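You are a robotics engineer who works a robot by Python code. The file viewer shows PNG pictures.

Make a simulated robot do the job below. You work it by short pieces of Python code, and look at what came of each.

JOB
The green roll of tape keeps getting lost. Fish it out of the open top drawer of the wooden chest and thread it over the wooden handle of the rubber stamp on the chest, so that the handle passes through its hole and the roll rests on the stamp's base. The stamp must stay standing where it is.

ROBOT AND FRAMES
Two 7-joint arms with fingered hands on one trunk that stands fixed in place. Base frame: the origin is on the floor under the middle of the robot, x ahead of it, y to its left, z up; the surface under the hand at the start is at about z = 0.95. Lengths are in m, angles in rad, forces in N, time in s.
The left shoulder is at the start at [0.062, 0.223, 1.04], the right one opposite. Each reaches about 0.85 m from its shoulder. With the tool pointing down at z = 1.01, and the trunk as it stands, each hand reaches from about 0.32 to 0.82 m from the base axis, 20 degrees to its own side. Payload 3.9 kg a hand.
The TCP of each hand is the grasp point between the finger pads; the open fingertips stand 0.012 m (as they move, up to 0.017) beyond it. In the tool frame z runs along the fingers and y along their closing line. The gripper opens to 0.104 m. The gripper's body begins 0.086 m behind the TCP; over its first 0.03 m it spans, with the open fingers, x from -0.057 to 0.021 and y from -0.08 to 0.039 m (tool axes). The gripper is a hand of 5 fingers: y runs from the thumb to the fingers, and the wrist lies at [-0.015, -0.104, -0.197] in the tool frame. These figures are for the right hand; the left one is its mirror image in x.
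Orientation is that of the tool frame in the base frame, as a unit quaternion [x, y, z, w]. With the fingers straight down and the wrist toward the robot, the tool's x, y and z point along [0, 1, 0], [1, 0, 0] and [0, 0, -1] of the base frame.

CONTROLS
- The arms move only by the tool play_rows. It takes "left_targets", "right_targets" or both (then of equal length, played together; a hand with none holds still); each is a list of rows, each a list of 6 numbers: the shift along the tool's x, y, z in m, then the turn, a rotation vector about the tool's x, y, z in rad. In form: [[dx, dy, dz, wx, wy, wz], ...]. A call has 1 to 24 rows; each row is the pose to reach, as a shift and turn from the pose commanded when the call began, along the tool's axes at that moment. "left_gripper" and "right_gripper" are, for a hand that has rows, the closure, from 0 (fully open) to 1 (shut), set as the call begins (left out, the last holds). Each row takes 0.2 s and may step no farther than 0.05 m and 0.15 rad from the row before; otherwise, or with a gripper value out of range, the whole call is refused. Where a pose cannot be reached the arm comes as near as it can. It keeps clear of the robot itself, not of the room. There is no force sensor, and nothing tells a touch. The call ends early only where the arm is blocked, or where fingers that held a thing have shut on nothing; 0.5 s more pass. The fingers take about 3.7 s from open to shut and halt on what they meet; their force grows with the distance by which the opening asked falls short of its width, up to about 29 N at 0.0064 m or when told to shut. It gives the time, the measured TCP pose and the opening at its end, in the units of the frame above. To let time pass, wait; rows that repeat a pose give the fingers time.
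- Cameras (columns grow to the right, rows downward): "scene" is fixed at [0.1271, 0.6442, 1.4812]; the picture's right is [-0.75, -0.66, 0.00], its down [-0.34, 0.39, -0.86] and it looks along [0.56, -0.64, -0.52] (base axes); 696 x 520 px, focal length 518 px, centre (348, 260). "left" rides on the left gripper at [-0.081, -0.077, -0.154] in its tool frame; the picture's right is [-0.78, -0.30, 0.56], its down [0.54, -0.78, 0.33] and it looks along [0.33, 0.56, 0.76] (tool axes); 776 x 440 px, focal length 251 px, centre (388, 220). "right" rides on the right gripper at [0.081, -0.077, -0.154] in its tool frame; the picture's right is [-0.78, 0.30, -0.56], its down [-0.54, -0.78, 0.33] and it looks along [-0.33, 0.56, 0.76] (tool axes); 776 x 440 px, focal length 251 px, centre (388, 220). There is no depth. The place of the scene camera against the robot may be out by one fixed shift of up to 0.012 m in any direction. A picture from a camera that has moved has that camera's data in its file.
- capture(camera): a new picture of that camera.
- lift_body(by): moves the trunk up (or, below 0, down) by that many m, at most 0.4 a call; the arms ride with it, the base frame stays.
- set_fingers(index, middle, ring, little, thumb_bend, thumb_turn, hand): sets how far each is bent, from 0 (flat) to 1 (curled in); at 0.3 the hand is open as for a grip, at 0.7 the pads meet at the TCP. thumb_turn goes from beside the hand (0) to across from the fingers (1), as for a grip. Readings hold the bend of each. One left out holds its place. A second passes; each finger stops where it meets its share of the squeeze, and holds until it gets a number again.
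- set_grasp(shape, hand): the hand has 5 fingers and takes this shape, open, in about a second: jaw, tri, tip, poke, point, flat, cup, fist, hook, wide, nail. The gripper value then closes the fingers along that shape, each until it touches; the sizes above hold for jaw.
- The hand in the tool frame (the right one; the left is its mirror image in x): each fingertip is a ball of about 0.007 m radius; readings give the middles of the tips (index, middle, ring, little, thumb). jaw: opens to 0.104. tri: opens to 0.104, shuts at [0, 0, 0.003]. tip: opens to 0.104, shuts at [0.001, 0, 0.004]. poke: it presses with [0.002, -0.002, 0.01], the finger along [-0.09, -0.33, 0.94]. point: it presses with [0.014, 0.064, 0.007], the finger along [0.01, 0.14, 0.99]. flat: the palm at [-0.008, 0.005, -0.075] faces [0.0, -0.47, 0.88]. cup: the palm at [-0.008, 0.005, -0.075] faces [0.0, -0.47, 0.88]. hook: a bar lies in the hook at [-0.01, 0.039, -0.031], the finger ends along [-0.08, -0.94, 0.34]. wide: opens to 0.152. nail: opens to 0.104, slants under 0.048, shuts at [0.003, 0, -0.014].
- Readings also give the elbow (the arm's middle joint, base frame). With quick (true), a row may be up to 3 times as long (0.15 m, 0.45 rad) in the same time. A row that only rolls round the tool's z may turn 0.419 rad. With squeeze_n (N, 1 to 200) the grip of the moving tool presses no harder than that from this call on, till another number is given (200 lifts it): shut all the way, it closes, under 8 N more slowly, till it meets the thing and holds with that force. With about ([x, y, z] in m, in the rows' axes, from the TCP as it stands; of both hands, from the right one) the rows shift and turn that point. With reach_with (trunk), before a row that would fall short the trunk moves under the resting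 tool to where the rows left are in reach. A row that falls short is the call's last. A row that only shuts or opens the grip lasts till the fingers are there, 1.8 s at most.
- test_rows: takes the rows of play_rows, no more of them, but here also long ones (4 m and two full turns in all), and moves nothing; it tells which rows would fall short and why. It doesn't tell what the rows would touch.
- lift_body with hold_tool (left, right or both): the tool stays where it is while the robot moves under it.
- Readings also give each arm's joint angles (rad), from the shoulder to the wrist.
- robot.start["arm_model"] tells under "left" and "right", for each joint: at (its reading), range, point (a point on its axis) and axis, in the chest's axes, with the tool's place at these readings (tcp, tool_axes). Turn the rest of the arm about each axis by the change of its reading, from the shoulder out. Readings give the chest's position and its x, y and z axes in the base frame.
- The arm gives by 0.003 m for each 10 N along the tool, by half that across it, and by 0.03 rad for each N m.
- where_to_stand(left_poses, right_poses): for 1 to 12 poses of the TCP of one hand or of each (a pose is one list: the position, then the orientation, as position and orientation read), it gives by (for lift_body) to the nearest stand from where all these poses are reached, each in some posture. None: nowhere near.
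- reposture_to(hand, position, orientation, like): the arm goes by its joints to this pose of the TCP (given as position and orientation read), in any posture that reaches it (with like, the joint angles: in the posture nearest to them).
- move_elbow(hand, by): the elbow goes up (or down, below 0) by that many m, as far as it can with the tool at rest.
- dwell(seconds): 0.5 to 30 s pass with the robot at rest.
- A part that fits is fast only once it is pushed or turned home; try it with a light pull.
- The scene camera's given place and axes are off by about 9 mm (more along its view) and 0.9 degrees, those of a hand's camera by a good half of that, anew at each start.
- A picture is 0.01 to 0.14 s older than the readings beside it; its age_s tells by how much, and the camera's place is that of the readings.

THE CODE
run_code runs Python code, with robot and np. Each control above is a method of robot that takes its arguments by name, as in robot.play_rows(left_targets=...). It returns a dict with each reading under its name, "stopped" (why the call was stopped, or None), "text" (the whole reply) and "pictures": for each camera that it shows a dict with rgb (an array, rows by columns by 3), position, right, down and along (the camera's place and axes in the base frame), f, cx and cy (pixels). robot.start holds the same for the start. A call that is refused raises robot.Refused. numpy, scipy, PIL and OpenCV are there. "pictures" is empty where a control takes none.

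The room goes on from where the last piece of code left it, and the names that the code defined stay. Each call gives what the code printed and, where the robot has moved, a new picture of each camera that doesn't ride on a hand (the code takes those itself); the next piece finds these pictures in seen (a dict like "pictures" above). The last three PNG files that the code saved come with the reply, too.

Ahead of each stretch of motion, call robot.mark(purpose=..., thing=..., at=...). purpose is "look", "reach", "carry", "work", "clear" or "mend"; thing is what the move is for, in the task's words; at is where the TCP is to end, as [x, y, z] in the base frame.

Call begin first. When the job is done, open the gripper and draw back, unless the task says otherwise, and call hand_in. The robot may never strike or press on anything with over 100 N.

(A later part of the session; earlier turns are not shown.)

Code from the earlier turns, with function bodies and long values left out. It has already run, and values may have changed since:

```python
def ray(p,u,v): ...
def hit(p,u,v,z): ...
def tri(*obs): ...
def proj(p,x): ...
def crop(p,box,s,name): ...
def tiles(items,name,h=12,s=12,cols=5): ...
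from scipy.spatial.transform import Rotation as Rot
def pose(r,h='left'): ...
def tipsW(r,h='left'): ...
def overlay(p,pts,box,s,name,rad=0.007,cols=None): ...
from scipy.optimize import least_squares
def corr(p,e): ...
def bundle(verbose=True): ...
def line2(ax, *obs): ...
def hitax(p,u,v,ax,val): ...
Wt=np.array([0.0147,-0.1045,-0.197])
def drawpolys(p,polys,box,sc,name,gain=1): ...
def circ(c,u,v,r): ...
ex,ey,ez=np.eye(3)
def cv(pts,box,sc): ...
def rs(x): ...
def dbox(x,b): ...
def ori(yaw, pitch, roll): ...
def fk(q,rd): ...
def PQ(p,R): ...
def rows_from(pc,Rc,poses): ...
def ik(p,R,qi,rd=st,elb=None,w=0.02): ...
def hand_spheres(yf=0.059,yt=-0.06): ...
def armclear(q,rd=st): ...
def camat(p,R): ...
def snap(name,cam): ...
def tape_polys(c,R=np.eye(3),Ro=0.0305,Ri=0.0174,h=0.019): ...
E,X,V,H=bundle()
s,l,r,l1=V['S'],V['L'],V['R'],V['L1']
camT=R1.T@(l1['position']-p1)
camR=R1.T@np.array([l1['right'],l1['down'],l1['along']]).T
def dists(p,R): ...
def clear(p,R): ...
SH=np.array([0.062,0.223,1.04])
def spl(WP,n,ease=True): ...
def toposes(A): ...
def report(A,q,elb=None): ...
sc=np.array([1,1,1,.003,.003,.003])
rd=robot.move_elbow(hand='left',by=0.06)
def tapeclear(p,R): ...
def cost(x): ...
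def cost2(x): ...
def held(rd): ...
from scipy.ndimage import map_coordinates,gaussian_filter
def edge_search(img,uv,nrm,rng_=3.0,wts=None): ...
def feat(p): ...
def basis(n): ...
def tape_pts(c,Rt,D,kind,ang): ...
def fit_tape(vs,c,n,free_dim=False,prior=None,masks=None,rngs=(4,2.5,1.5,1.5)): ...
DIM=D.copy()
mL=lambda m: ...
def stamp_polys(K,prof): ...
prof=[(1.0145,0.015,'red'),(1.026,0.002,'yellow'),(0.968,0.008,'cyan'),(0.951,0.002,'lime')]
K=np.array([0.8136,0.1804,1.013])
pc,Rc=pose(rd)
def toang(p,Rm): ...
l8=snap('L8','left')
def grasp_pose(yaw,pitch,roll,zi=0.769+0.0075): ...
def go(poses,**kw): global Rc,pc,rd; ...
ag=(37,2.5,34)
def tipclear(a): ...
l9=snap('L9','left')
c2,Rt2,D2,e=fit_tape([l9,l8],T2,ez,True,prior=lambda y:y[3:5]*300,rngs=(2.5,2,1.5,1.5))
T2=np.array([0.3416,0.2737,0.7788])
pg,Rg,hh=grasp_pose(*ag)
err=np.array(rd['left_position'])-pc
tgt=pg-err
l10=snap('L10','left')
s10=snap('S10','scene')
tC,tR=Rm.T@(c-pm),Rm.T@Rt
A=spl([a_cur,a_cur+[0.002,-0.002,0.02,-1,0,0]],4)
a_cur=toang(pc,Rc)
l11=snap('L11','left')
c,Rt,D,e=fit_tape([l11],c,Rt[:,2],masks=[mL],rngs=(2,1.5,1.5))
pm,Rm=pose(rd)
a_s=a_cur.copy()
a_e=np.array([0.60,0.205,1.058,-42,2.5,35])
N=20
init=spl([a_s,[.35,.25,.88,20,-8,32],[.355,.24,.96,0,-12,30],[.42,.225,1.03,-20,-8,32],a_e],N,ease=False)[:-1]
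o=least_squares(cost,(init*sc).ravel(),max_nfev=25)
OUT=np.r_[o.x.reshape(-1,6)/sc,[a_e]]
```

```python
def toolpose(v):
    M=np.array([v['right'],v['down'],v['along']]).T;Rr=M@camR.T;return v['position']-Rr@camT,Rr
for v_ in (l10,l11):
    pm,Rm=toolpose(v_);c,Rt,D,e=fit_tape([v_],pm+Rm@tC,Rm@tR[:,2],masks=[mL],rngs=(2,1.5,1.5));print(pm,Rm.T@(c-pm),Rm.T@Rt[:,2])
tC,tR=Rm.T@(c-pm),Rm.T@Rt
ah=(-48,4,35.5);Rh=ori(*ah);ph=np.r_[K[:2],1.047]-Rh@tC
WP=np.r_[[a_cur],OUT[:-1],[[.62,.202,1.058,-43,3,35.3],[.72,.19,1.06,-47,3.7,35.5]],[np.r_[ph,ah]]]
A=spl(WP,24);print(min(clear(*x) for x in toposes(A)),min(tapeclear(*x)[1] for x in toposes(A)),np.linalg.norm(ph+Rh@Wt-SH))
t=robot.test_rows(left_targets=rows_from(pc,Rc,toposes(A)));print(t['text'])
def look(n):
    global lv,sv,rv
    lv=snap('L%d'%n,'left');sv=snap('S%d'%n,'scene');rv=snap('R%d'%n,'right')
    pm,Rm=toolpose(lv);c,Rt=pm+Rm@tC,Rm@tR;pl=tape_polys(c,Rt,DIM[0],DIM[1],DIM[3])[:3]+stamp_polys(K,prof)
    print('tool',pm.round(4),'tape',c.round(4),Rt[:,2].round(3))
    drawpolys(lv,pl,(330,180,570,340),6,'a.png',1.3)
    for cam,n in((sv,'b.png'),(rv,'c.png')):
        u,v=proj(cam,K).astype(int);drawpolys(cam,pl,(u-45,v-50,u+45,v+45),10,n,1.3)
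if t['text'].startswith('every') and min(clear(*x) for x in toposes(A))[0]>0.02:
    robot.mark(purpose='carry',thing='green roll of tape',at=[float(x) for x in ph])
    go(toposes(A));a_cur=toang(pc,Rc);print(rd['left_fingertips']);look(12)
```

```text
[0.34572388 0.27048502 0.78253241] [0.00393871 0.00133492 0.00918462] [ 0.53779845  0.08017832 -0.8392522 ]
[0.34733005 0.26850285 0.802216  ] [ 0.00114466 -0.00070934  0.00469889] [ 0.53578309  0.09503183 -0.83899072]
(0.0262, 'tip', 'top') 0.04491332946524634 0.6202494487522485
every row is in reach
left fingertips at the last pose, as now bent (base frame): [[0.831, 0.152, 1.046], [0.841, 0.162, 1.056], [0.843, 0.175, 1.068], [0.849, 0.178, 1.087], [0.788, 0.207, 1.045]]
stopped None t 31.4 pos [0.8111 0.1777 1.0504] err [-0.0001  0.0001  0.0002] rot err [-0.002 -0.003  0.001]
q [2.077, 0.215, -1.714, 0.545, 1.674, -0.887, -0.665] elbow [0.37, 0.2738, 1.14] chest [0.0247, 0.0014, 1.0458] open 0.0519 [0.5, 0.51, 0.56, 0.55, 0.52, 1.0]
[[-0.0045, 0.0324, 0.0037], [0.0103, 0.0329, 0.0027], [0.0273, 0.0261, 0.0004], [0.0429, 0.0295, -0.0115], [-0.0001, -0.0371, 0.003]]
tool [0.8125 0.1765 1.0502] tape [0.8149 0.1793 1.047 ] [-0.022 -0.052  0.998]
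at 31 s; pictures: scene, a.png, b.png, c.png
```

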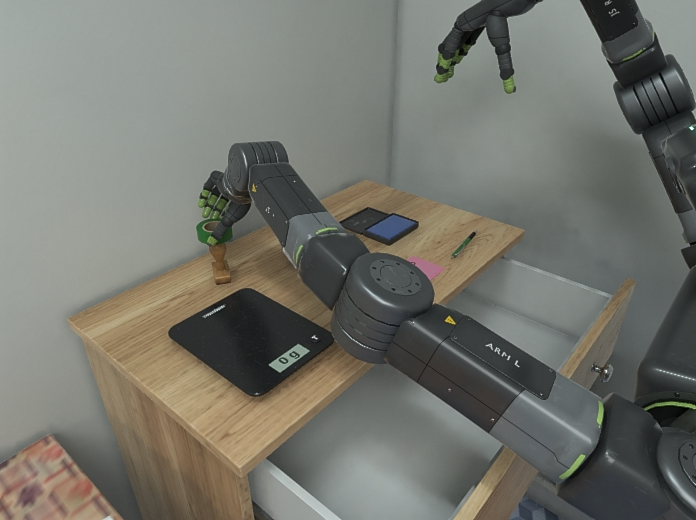

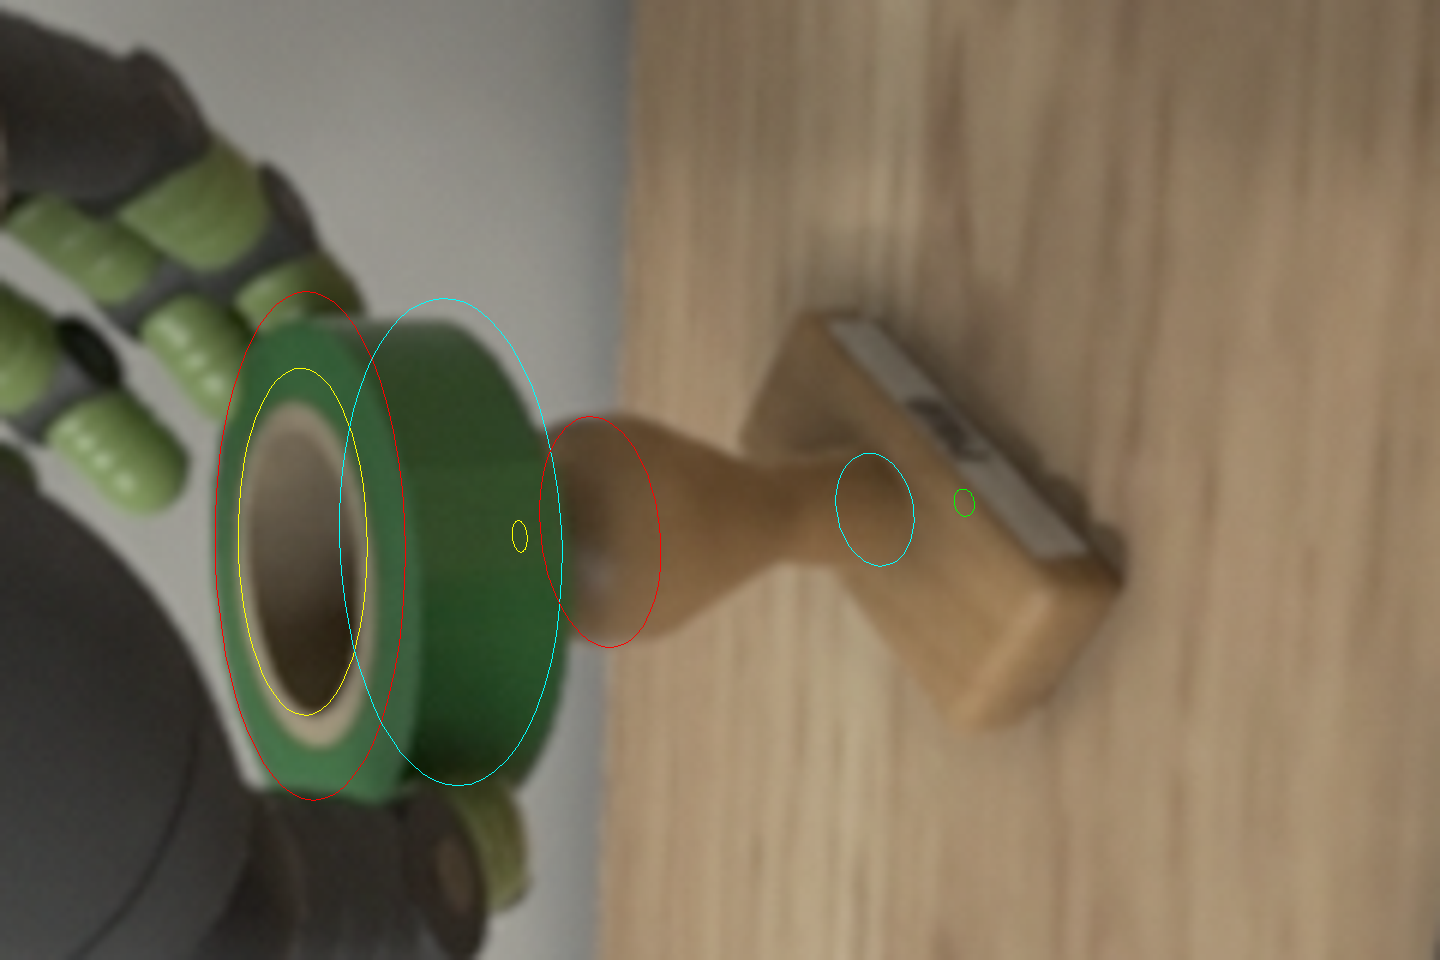

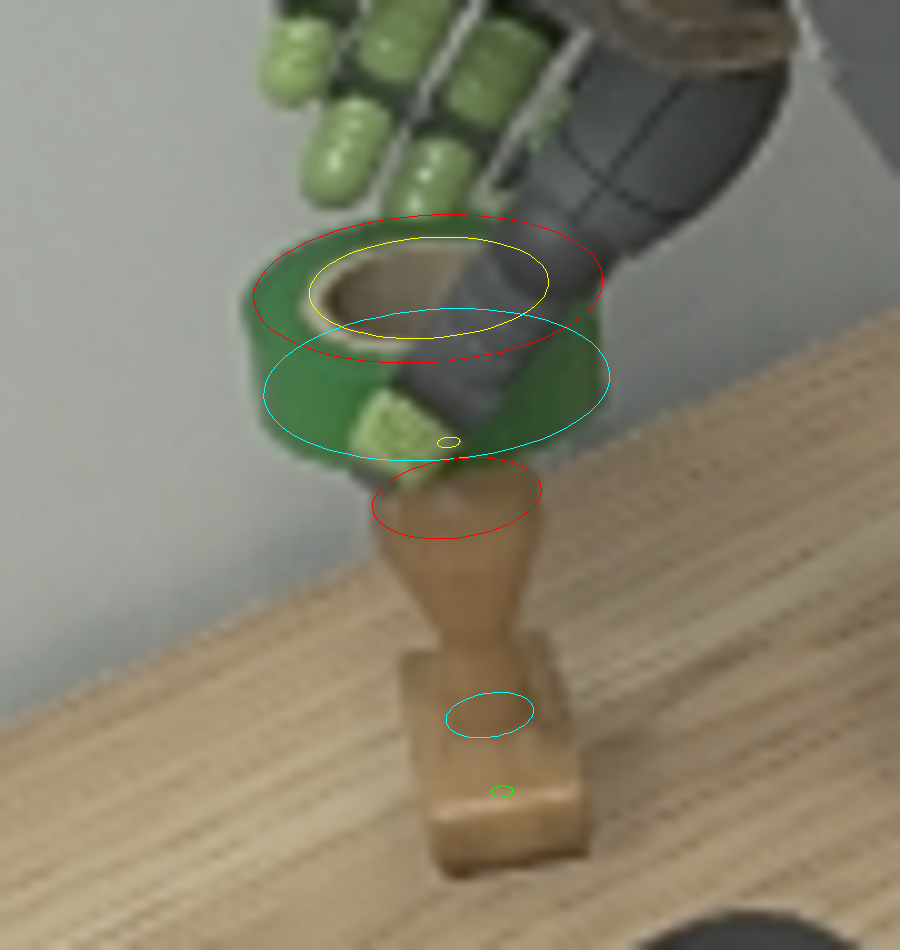

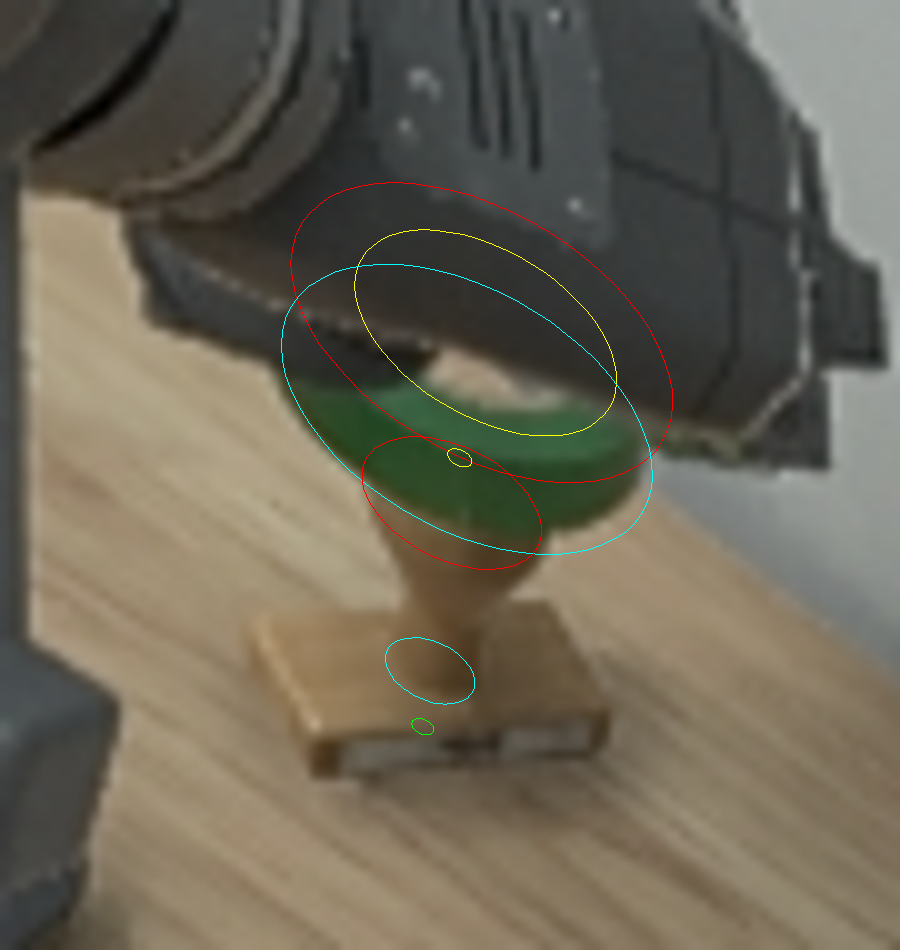

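```python
import cv2
def shift_to(ref,cur,X_,h=(20,10)):
    # pixel shift of the stamp base in cur against where the model puts it
    a=proj(ref,X_);b=proj(cur,X_)
    gx,gy=np.meshgrid(np.arange(-h[0],h[0]+1),np.arange(-h[1]+4,h[1]+4))
    def pt(v,c):
        g=gaussian_filter(v['rgb'].astype(float),(0.7,0.7,0));x=np.stack([map_coordinates(g[...,k],[c[1]+gy-.5,c[0]+gx-.5],order=1) for k in range(3)]);x-=x.mean((1,2),keepdims=True);return (x/x.std()).ravel()
    t=pt(ref,a);return least_squares(lambda d:pt(cur,b+d-5)-t,[5.,5.],diff_step=0.02,loss='soft_l1',f_scale=0.3).x-5
def shifted(v,d): q=dict(v);q['cx']=v['cx']+d[0];q['cy']=v['cy']+d[1];return q
B0=np.r_[K[:2],0.967]
dR=shift_to(r,rv,B0);dS=shift_to(s,sv,B0,(11,12));print(dR,dS)
rv2=shifted(rv,dR)
# lateral position and radius of the handle along its height
def lateral(v,zs,K_=K):
    img=feat(v);d=np.r_[K_[:2]-v['position'][:2],0];d/=np.linalg.norm(d);lat=np.cross(ez,d);out=[]
    for z,rr in zs:
        e=[]
        for sg in (1,-1):
            X0=np.r_[K_[:2],z]+sg*rr*lat;uv=proj(v,X0[None]);n=proj(v,(X0+lat*1e-3)[None])-uv;k=np.linalg.norm(n);n/=k
            m,g=edge_search(img,uv,n,2.5*max(k,0.7));e.append(sg*rr*1000+float(((m-uv)*n).sum())/k)
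        out.append((z,round((e[0]+e[1])/2,2),round((e[0]-e[1])/2,2)))
    return lat.round(2),out
zs=[(1.017,.0148),(1.014,.015),(1.011,.015),(1.008,.0145),(1.003,.0125),(0.997,.0105),(0.984,.007)]
for n_,v in (('L',lv),('S0',s),('S',sv),('R0',r)): print(n_,*lateral(v,zs))
c0=np.array([0.8145,0.183,1.047]);n0=np.array([-0.045,0.0,1])
pm,Rm=pose(rd)
cL,RL,D,e=fit_tape([lv],c0,n0,masks=[mL],rngs=(3,2,1.5,1.5));print('left only',cL.round(4),RL[:,2].round(3),e)
uS,vS=proj(sv,K).astype(int);uR,vR=proj(rv,K).astype(int)
from matplotlib.path import Path
```

```text
[ 0.86619703 -1.01785256] [0.12713316 0.03216268]
L [-0.27  0.96  0.  ] [(1.017, np.float64(-0.28), np.float64(14.46)), (1.014, np.float64(-0.27), np.float64(14.74)), (1.011, np.float64(-0.35), np.float64(14.9)), (1.008, np.float64(-0.23), np.float64(14.91)), (1.003, np.float64(-0.15), np.float64(13.71)), (0.997, np.float64(-0.26), np.float64(11.02)), (0.984, np.float64(-0.23), np.float64(6.68))]
S0 [ 0.55  0.83 -0.  ] [(1.017, np.float64(0.18), np.float64(14.89)), (1.014, np.float64(0.17), np.float64(15.26)), (1.011, np.float64(0.17), np.float64(15.26)), (1.008, np.float64(-0.09), np.float64(15.21)), (1.003, np.float64(0.08), np.float64(13.74)), (0.997, np.float64(0.09), np.float64(11.03)), (0.984, np.float64(0.18), np.float64(6.91))]
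S [ 0.55  0.83 -0.  ] [(1.017, np.float64(0.18), np.float64(14.71)), (1.014, np.float64(0.35), np.float64(15.09)), (1.011, np.float64(0.53), np.float64(15.08)), (1.008, np.float64(0.26), np.float64(15.03)), (1.003, np.float64(0.17), np.float64(13.65)), (0.997, np.float64(0.09), np.float64(11.03)), (0.984, np.float64(0.27), np.float64(6.64))]
R0 [-0.46  0.89  0.  ] [(1.017, np.float64(-0.31), np.float64(14.57)), (1.014, np.float64(-0.23), np.float64(14.85)), (1.011, np.float64(0.08), np.float64(15.0)), (1.008, np.float64(0.06), np.float64(15.14)), (1.003, np.float64(0.19), np.float64(14.26)), (0.997, np.float64(-0.03), np.float64(11.88)), (0.984, np.float64(0.09), np.float64(6.83))]
left only [0.8145 0.1828 1.0468] [-0.059 -0.002  0.998] 0.17405468925799397
Traceback (most recent call last):
  File "code35", line 30, in <module>
    from matplotlib.path import Path
ModuleNotFoundError: No module named 'matplotlib'
at 31 s; pictures: none, as the robot has not moved
```

```python
def seg_d(m,a,b):
    t=np.clip((m-a)@(b-a)/((b-a)@(b-a)),0,1);return np.linalg.norm(m-a-t[:,None]*(b-a),axis=1)
def occl(v,rd,segs):
    p,Rm=pose(rd)
    def f(m):
        ok=np.ones(len(m),bool)
        for a,b,rr in segs:
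            a=p+Rm@a;b=p+Rm@b;ok&=seg_d(m,proj(v,a),proj(v,b))>rr*v['f']/((a-v['position'])@v['along'])+1.2
        return ok
    return f
thumb=[([0,-0.038,0.004],[0,-0.045,-0.035],0.011),([0,-0.045,-0.035],[0,-0.035,-0.09],0.016)]
fing=[([x,0.033,0.003],[x,0.05,-0.03],0.008) for x in(-0.006,0.011)]
back=[([-0.008,-0.04,-0.105],[-0.008,0.06,-0.05],0.021),([0.02,-0.04,-0.105],[0.02,0.06,-0.05],0.03)]
def joint(c0,n0,useR=True,rngs=(2,1.5,1.2,1.2)):
    vs=[lv,sv]+([rv2] if useR else [])
    ms=[mL,occl(sv,rd,thumb+fing),occl(rv2,rd,thumb+fing+back)]
    return fit_tape(vs,c0,n0,masks=ms,rngs=rngs)
for useR in (False,True):
    c,Rt,D,e=joint(cL,RL[:,2],useR);print(c.round(4),Rt[:,2].round(3),e)
c_,Rt_,D,e=fit_tape([sv,rv2],cL,RL[:,2],masks=[occl(sv,rd,thumb+fing),occl(rv2,rd,thumb+fing+back)],prior=lambda y:(y[3:5]-RL[:2,2])*200,rngs=(1.5,1.2,1.2));print('S+R',c_.round(4),e)
def show(c,Rt):
    pl=tape_polys(c,Rt,DIM[0],DIM[1],DIM[3])[:3]+stamp_polys(K,prof)
    drawpolys(lv,pl+[(circ(c+Rt[:,2]*DIM[3]/2,Rt[:,0],Rt[:,1],0.0174),'white')],(340,200,540,340),7,'a.png',1.3)
    for cam,n in((sv,'b.png'),(rv2,'c.png')):
        u,v=proj(cam,K).astype(int);drawpolys(cam,pl,(u-35,v-35,u+35,v+40),13,n,1.3)
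prof=[(1.012,0.015,'red'),(1.026,0.002,'yellow'),(0.967,0.008,'cyan'),(0.951,0.002,'lime')]
show(c,Rt)
```

```text
[0.8132 0.1823 1.0474] [-0.053  0.001  0.999] 0.15197069105805008
[0.8129 0.1822 1.0474] [-0.053  0.002  0.999] 0.14326319967627096
S+R [0.8124 0.1824 1.0476] 0.08553362704217697
at 31 s; pictures: a.png, b.png, c.png
```

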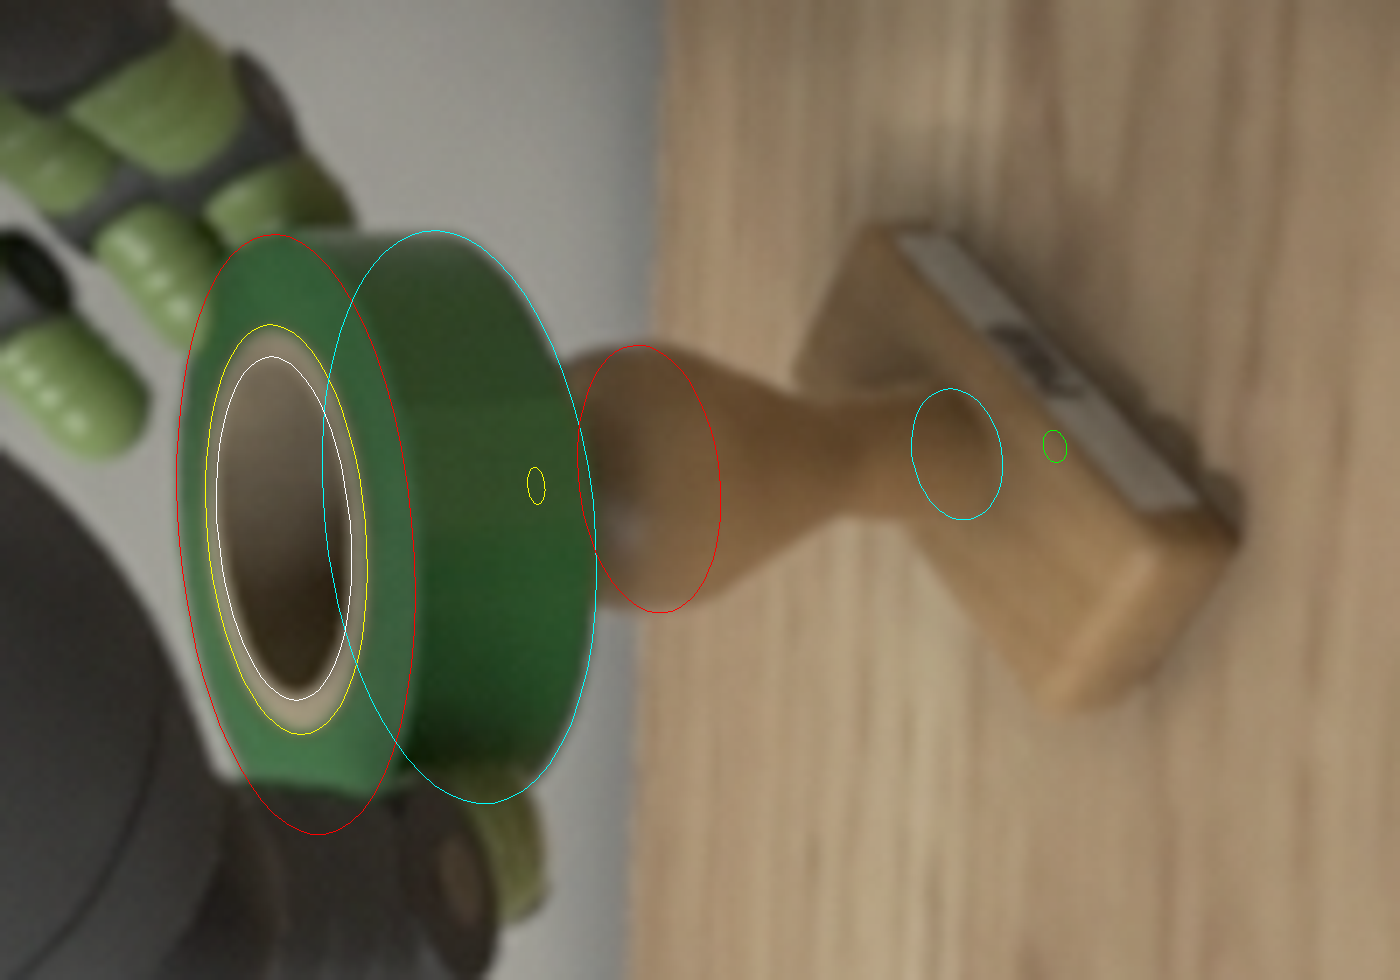

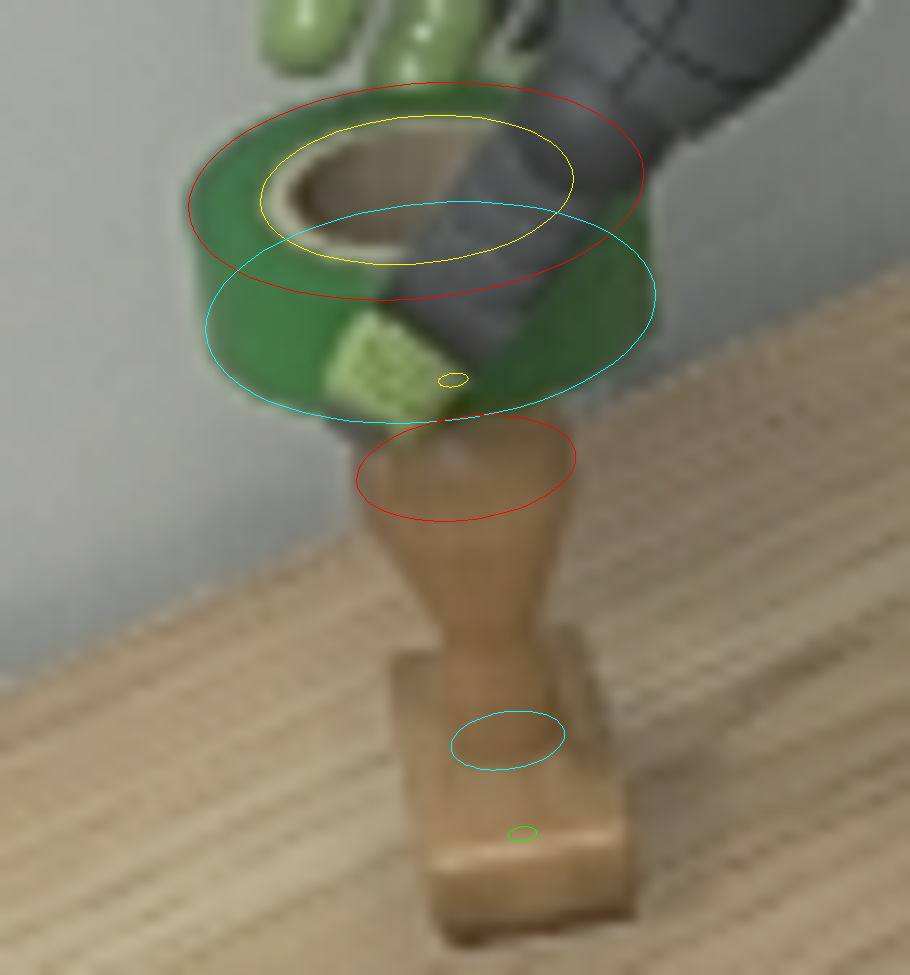

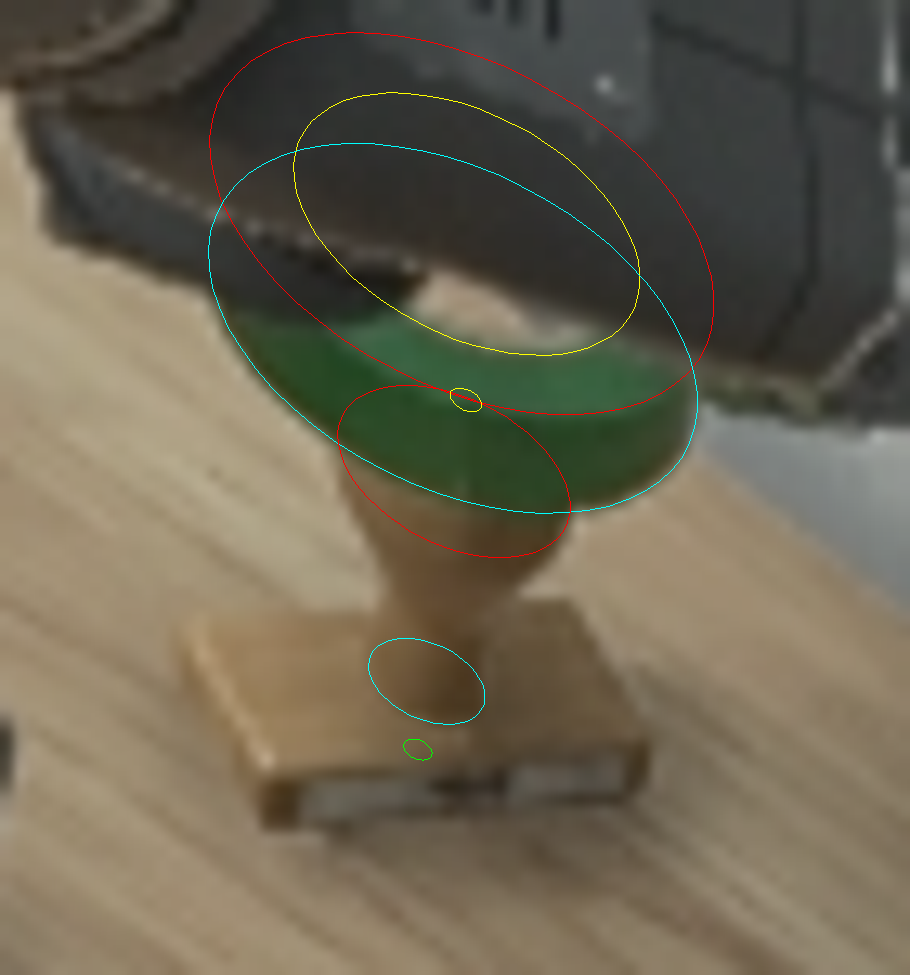

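```python
KA=np.array([0.8138,0.1804])
def plan(c,n,targets):
    # rigid motions that take the roll from (c,n) to each (c',n'), applied to the commanded pose
    out=[]
    for c2,n2 in targets:
        n2=np.array(n2)/np.linalg.norm(n2);dRm=Rot.from_rotvec(np.cross(n,n2)).as_matrix()
        out.append((np.array(c2)+dRm@(pc-c),dRm@Rc))
    return out
cT=np.array([0.8128,0.1823,1.0474]);nT=Rt[:,2].copy()
n1=np.array([-0.035,0,1]);c1=np.r_[KA+n1[:2]*(1.030-1.012),1.030]
tg=[(np.r_[cT[:2]+(c1-cT)[:2]*min(1,1.5*f),cT[2]+(c1-cT)[2]*f],nT+(n1-nT)*f) for f in (0.2,0.45,0.7,0.88,1)]
ps=plan(cT,nT,tg);print([round(float(np.linalg.norm(a+B@Wt-SH)),3) for a,B in ps])
robot.mark(purpose='carry',thing='green roll of tape',at=[float(x) for x in ps[-1][0]])
go(ps)
def measure(n,c0,n0):
    global lv,sv,rv,rv2
    lv=snap('L%d'%n,'left');sv=snap('S%d'%n,'scene');rv=snap('R%d'%n,'right')
    dR=shift_to(r,rv,B0,(20,8));rv2=shifted(rv,dR);print('dR',dR,'dS',shift_to(s,sv,np.array([0.795,0.192,0.96]),(11,7)))
    print('L lat',[(z,float(a),float(b)) for z,a,b in lateral(lv,zs[3:])[1]])
    cL,RL,D,e=fit_tape([lv],c0,n0,masks=[mL],rngs=(3,2,1.5,1.5));print('left only',cL.round(4),RL[:,2].round(3),e)
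    c_,Rt_,D,e=fit_tape([sv,rv2],c0,RL[:,2],masks=[occl(sv,rd,thumb+fing),occl(rv2,rd,thumb+fing+back)],prior=lambda y:(y[3:5]-RL[:2,2])*200,rngs=(1.5,1.2,1.2));print('S+R',c_.round(4),e)
    c,Rt,D,e=joint(c_,RL[:,2]);print('joint',c.round(4),Rt[:,2].round(3),e,'wanted',c0.round(4))
    show(c,Rt);return c,Rt
l12=lv
c,Rt=measure(13,c1,n1)
```

```text
[0.62, 0.62, 0.62, 0.62, 0.62]
stopped None t 33.6 pos [0.8114 0.1765 1.0329] err [-0.0002  0.0008  0.0001] rot err [0.003 0.    0.001]
q [2.054, 0.213, -1.712, 0.55, 1.662, -0.888, -0.66] elbow [0.3723, 0.2743, 1.1325] chest [0.0249, 0.0013, 1.0458] open 0.0517 [0.5, 0.5, 0.56, 0.55, 0.52, 1.0]
dR [ 0.3511431  -1.08325993] dS [0.01419503 0.07653868]
L lat [(1.008, 2.26, 14.69), (1.003, -1.41, 13.59), (0.997, -1.42, 11.1), (0.984, -1.38, 6.82)]
left only [0.8151 0.1807 1.0303] [-0.016 -0.027  1.   ] 0.18216857997985506
S+R [0.8137 0.1817 1.0305] 0.08190283851101626
joint [0.8149 0.1808 1.0303] [-0.015 -0.028  0.999] 0.16043848743332617 wanted [0.8132 0.1804 1.03  ]
at 34 s; pictures: scene, a.png, b.png, c.png
```

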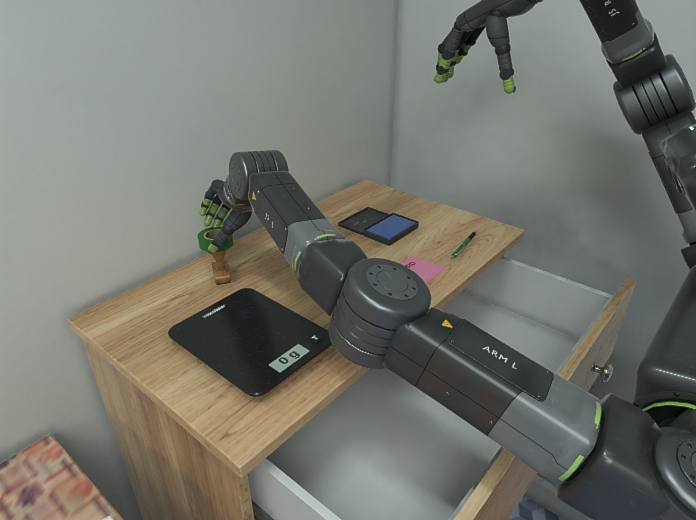

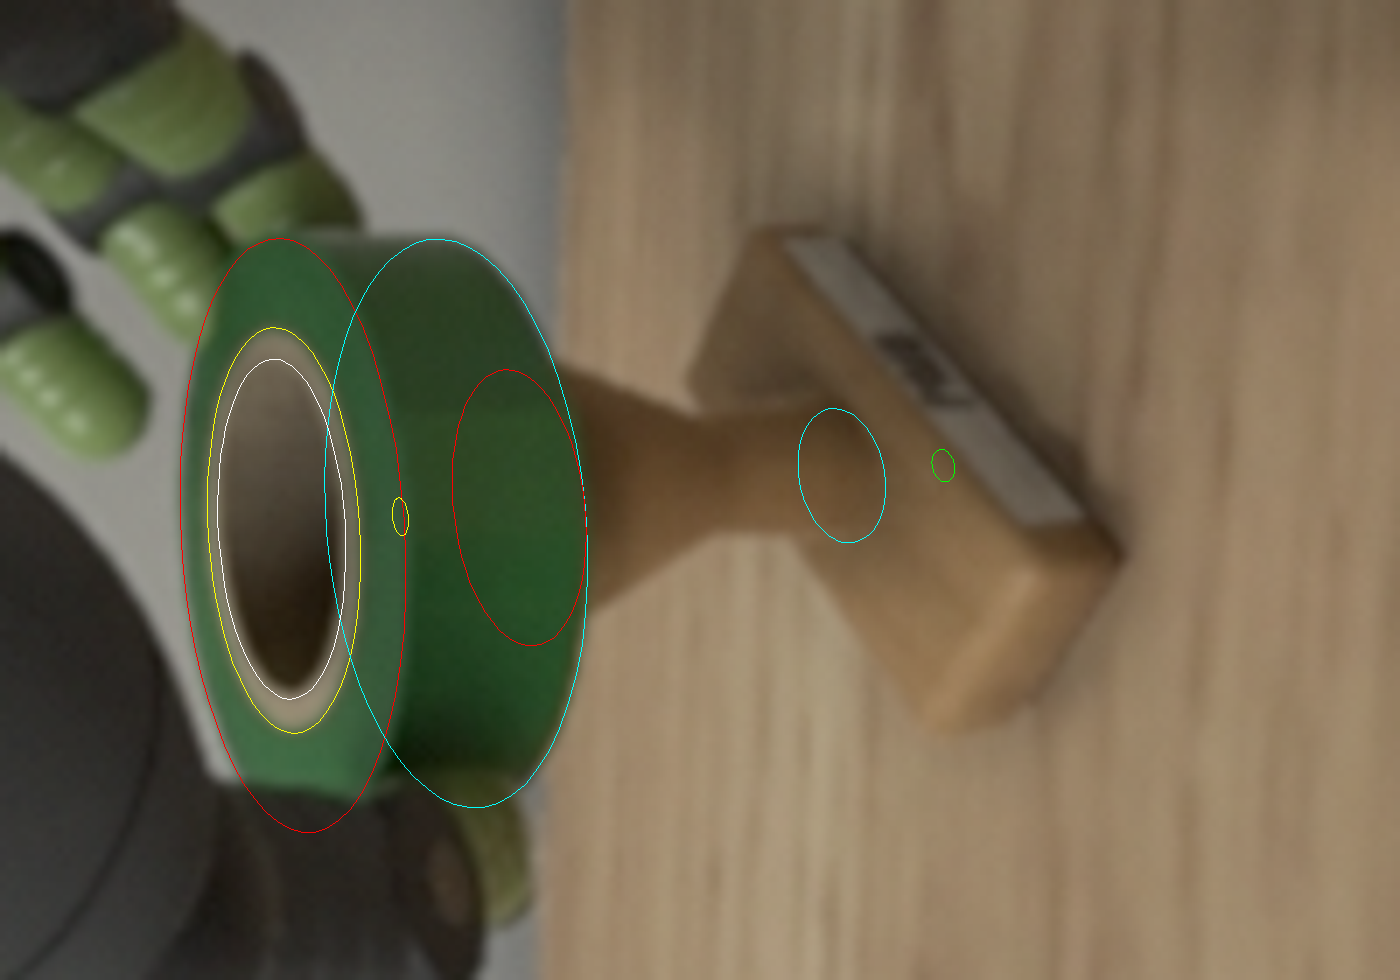

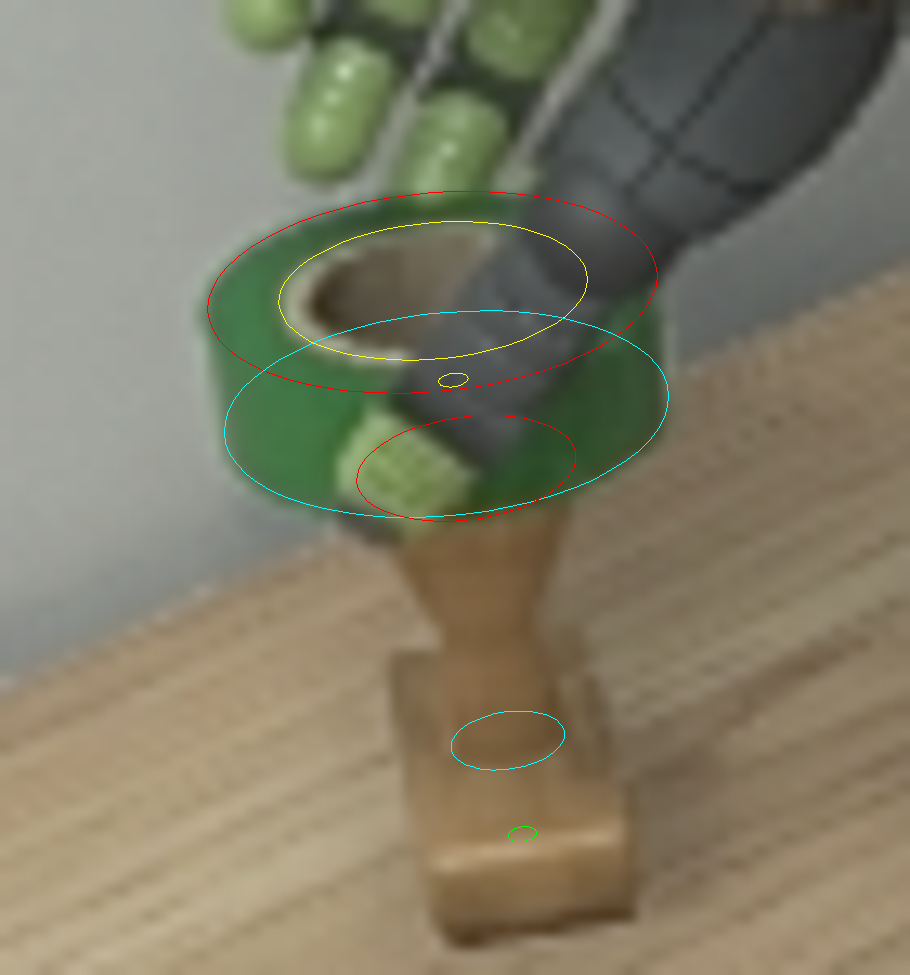

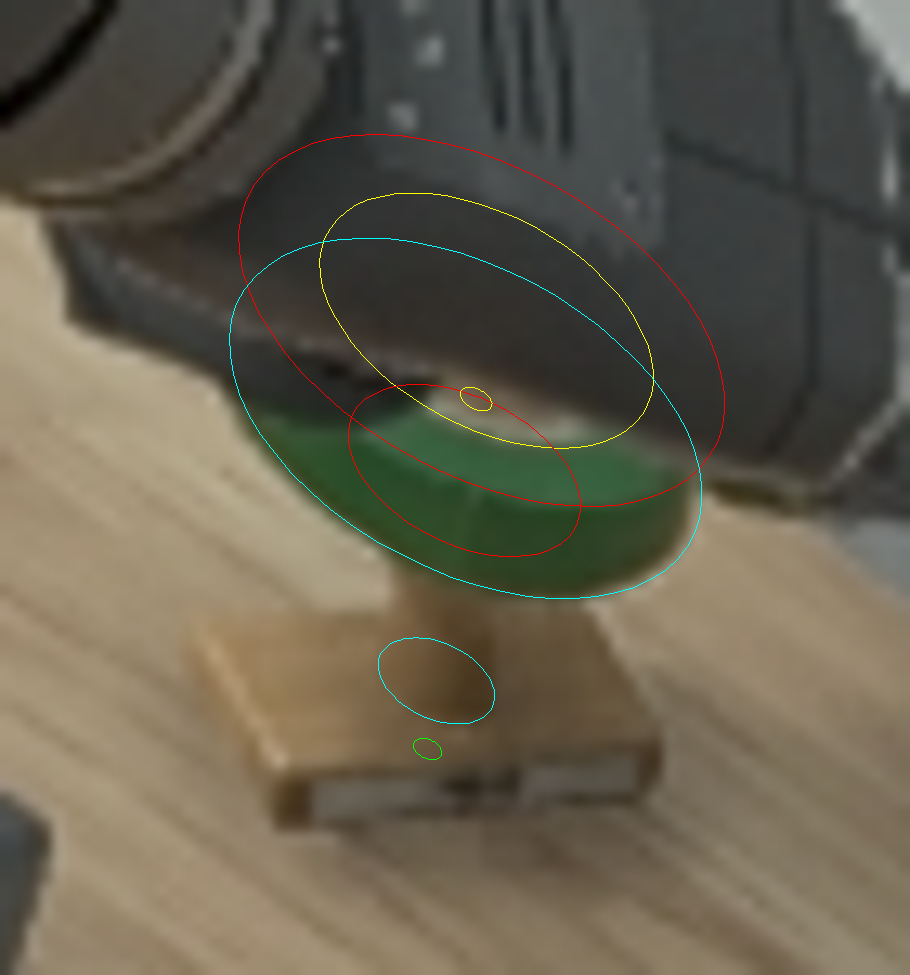

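```python
cT=np.array([0.8138,0.1818,1.0304]);nT=Rt[:,2].copy()
zsq=[1.029,1.027,1.0245,1.022,1.019,1.016,1.0125,1.009,1.005,1.001,0.997,0.993,0.989,0.986,0.984]
tg=[(np.r_[cT[:2]+(KA-cT[:2])*min(1,(i+1)/2),z],nT+(ez-nT)*0.8*(i+1)/len(zsq)) for i,z in enumerate(zsq)]
ps=plan(cT,nT,tg);print([round(float(np.linalg.norm(a+B@Wt-SH)),3) for a,B in ps],clear(*ps[-1]))
robot.mark(purpose='carry',thing='green roll of tape',at=[float(x) for x in ps[-1][0]])
go(ps);print(rd['left_fingertips'])
c,Rt=measure(14,*tg[-1])
```

```text
[0.62, 0.619, 0.619, 0.618, 0.618, 0.617, 0.617, 0.616, 0.615, 0.614, 0.614, 0.613, 0.612, 0.612, 0.612] (0.0212, 'tip', 'top')
stopped None t 37.0 pos [0.8122 0.1755 0.987 ] err [0.0005 0.0012 0.0004] rot err [ 0.001 -0.006  0.   ]
q [2.011, 0.276, -1.778, 0.677, 1.656, -0.791, -0.564] elbow [0.3723, 0.2904, 1.1178] chest [0.0252, 0.0013, 1.0454] open 0.0513 [0.5, 0.51, 0.56, 0.55, 0.51, 1.0]
[[-0.0057, 0.0324, 0.0036], [0.0117, 0.0318, 0.0046], [0.0273, 0.0261, 0.0004], [0.0429, 0.0295, -0.0115], [-0.0002, -0.0372, 0.0028]]
dR [-12.41578274  -0.11608948] dS [-0.28436074  0.30311419]
L lat [(1.008, -0.73, 15.99), (1.003, -1.86, 13.14), (0.997, -0.08, 12.92), (0.984, -1.32, 8.18)]
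left only [0.8026 0.1751 0.989 ] [-0.071  0.082  0.994] 0.2212474735512706
S+R [0.8138 0.1791 0.9835] 0.11440983963774687
joint [0.8141 0.179  0.983 ] [-0.057  0.093  0.994] 0.14206499879701856 wanted [0.8138 0.1804 0.984 ]
at 37 s; pictures: scene, a.png, b.png, c.png
```

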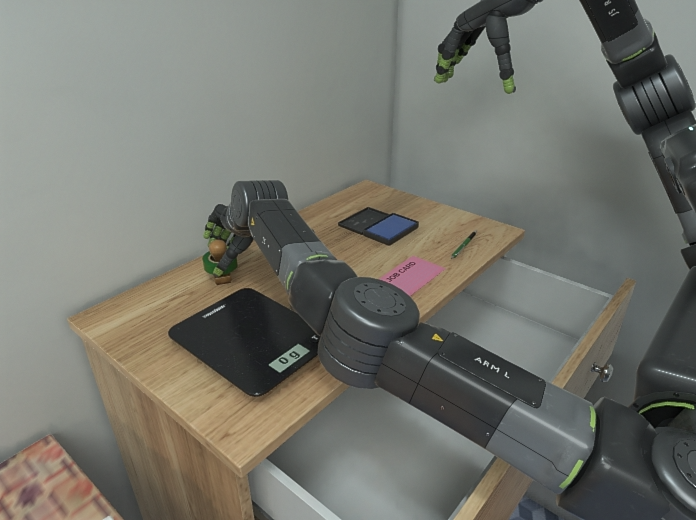

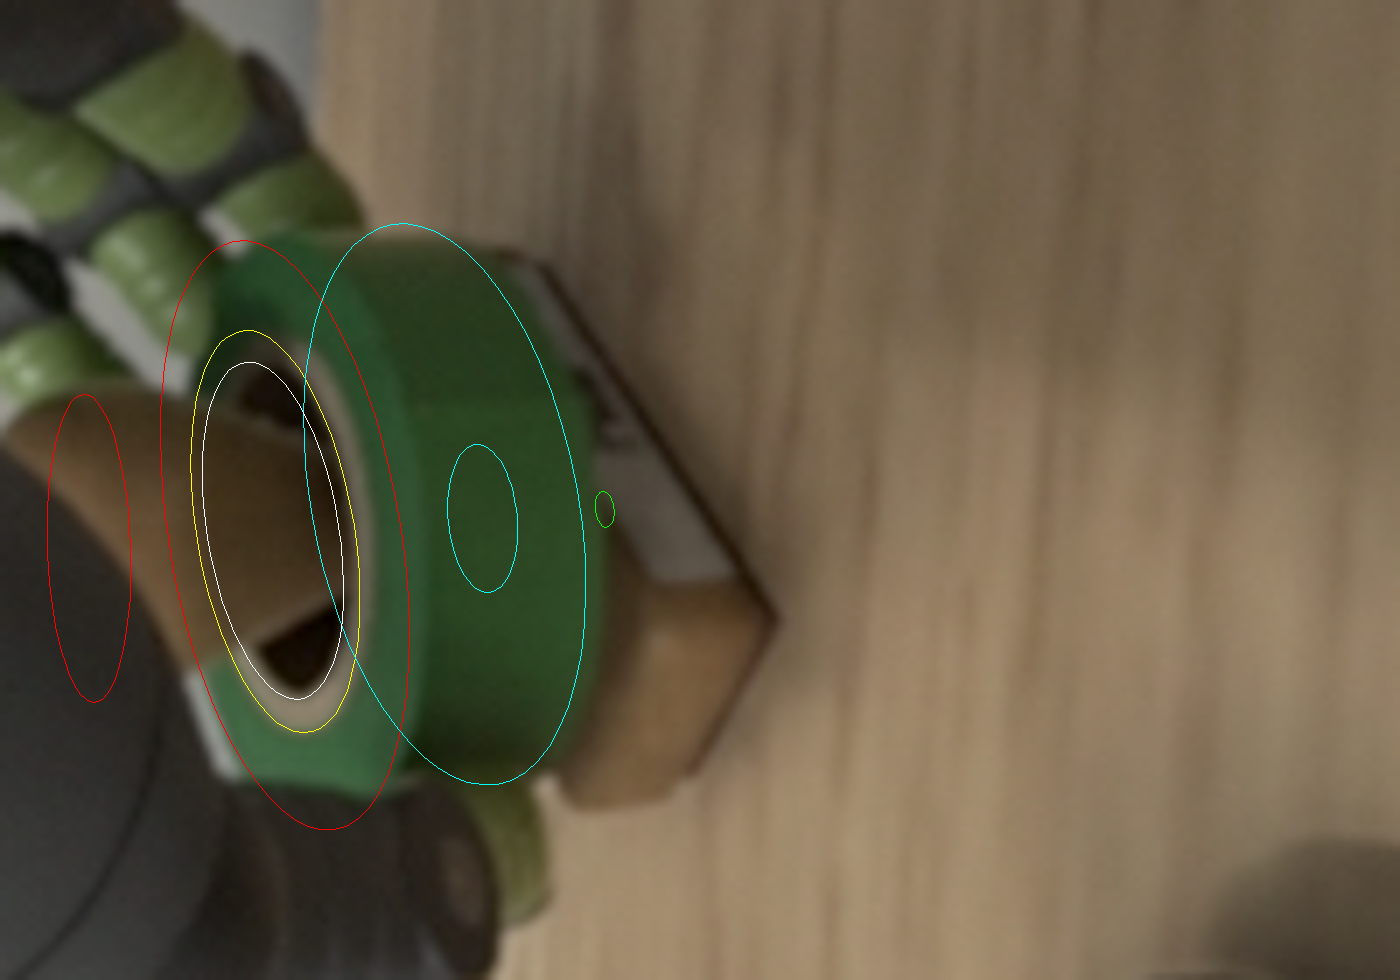

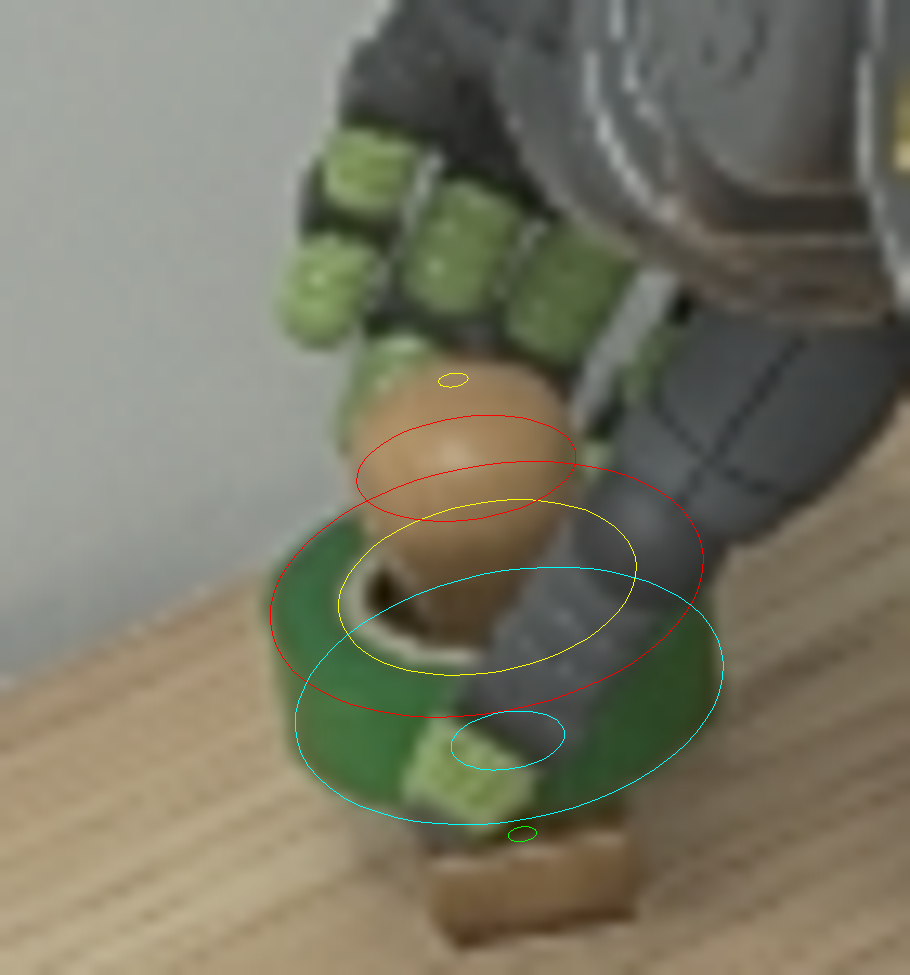

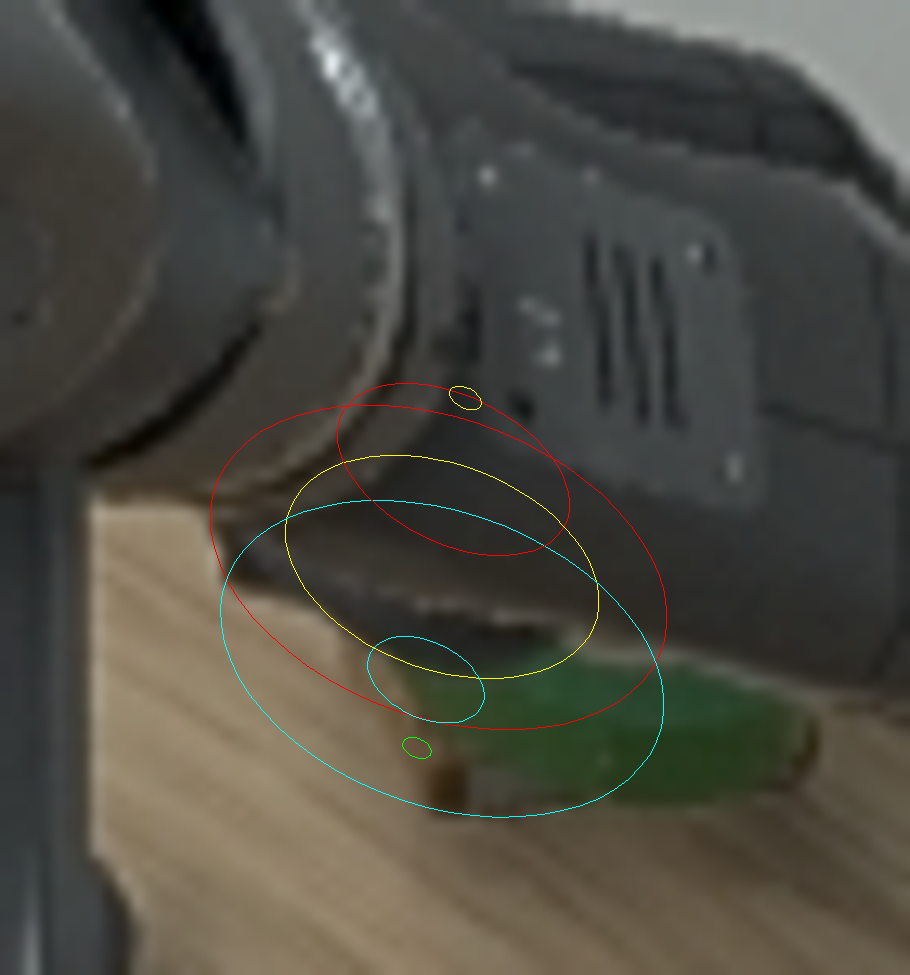

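```python
mL2=lambda m:mL(m)&(m[:,0]>380)&~((m[:,1]>250)&(m[:,1]<293)&(m[:,0]<389.5))
c0=np.array([0.8142,0.1800,0.984])
for n0 in ([-0.02,0,1],[-0.005,-0.02,1]):
    cL,RL,D,e=fit_tape([lv],c0,np.array(n0),masks=[mL2],prior=lambda y:[(y[0]-0.8147)*2000],rngs=(3,2,1.5,1.5));print(cL.round(4),RL[:,2].round(3),e)
base=np.array([[0.8462,0.1760,0.9665],[0.8318,0.1533,0.9665],[0.7812,0.1844,0.9665],[0.7952,0.2072,0.9665],[0.8462,0.1760,0.9665]])
bp=[(base,'lime'),(base-[0,0,0.0155],'orange')]
drawpolys(lv,tape_polys(cL,RL,DIM[0],DIM[1],DIM[3])[:3]+bp,(340,210,480,340),8,'a.png',1.5)
drawpolys(V['L13'],bp,(410,210,520,320),9,'b.png',1.5)
```

```text
[0.8147 0.1794 0.9831] [-0.063 -0.118  0.991] 0.17953604893516817
[0.8147 0.1793 0.9832] [-0.07  -0.123  0.99 ] 0.1807881693655163
at 37 s; pictures: a.png, b.png
```

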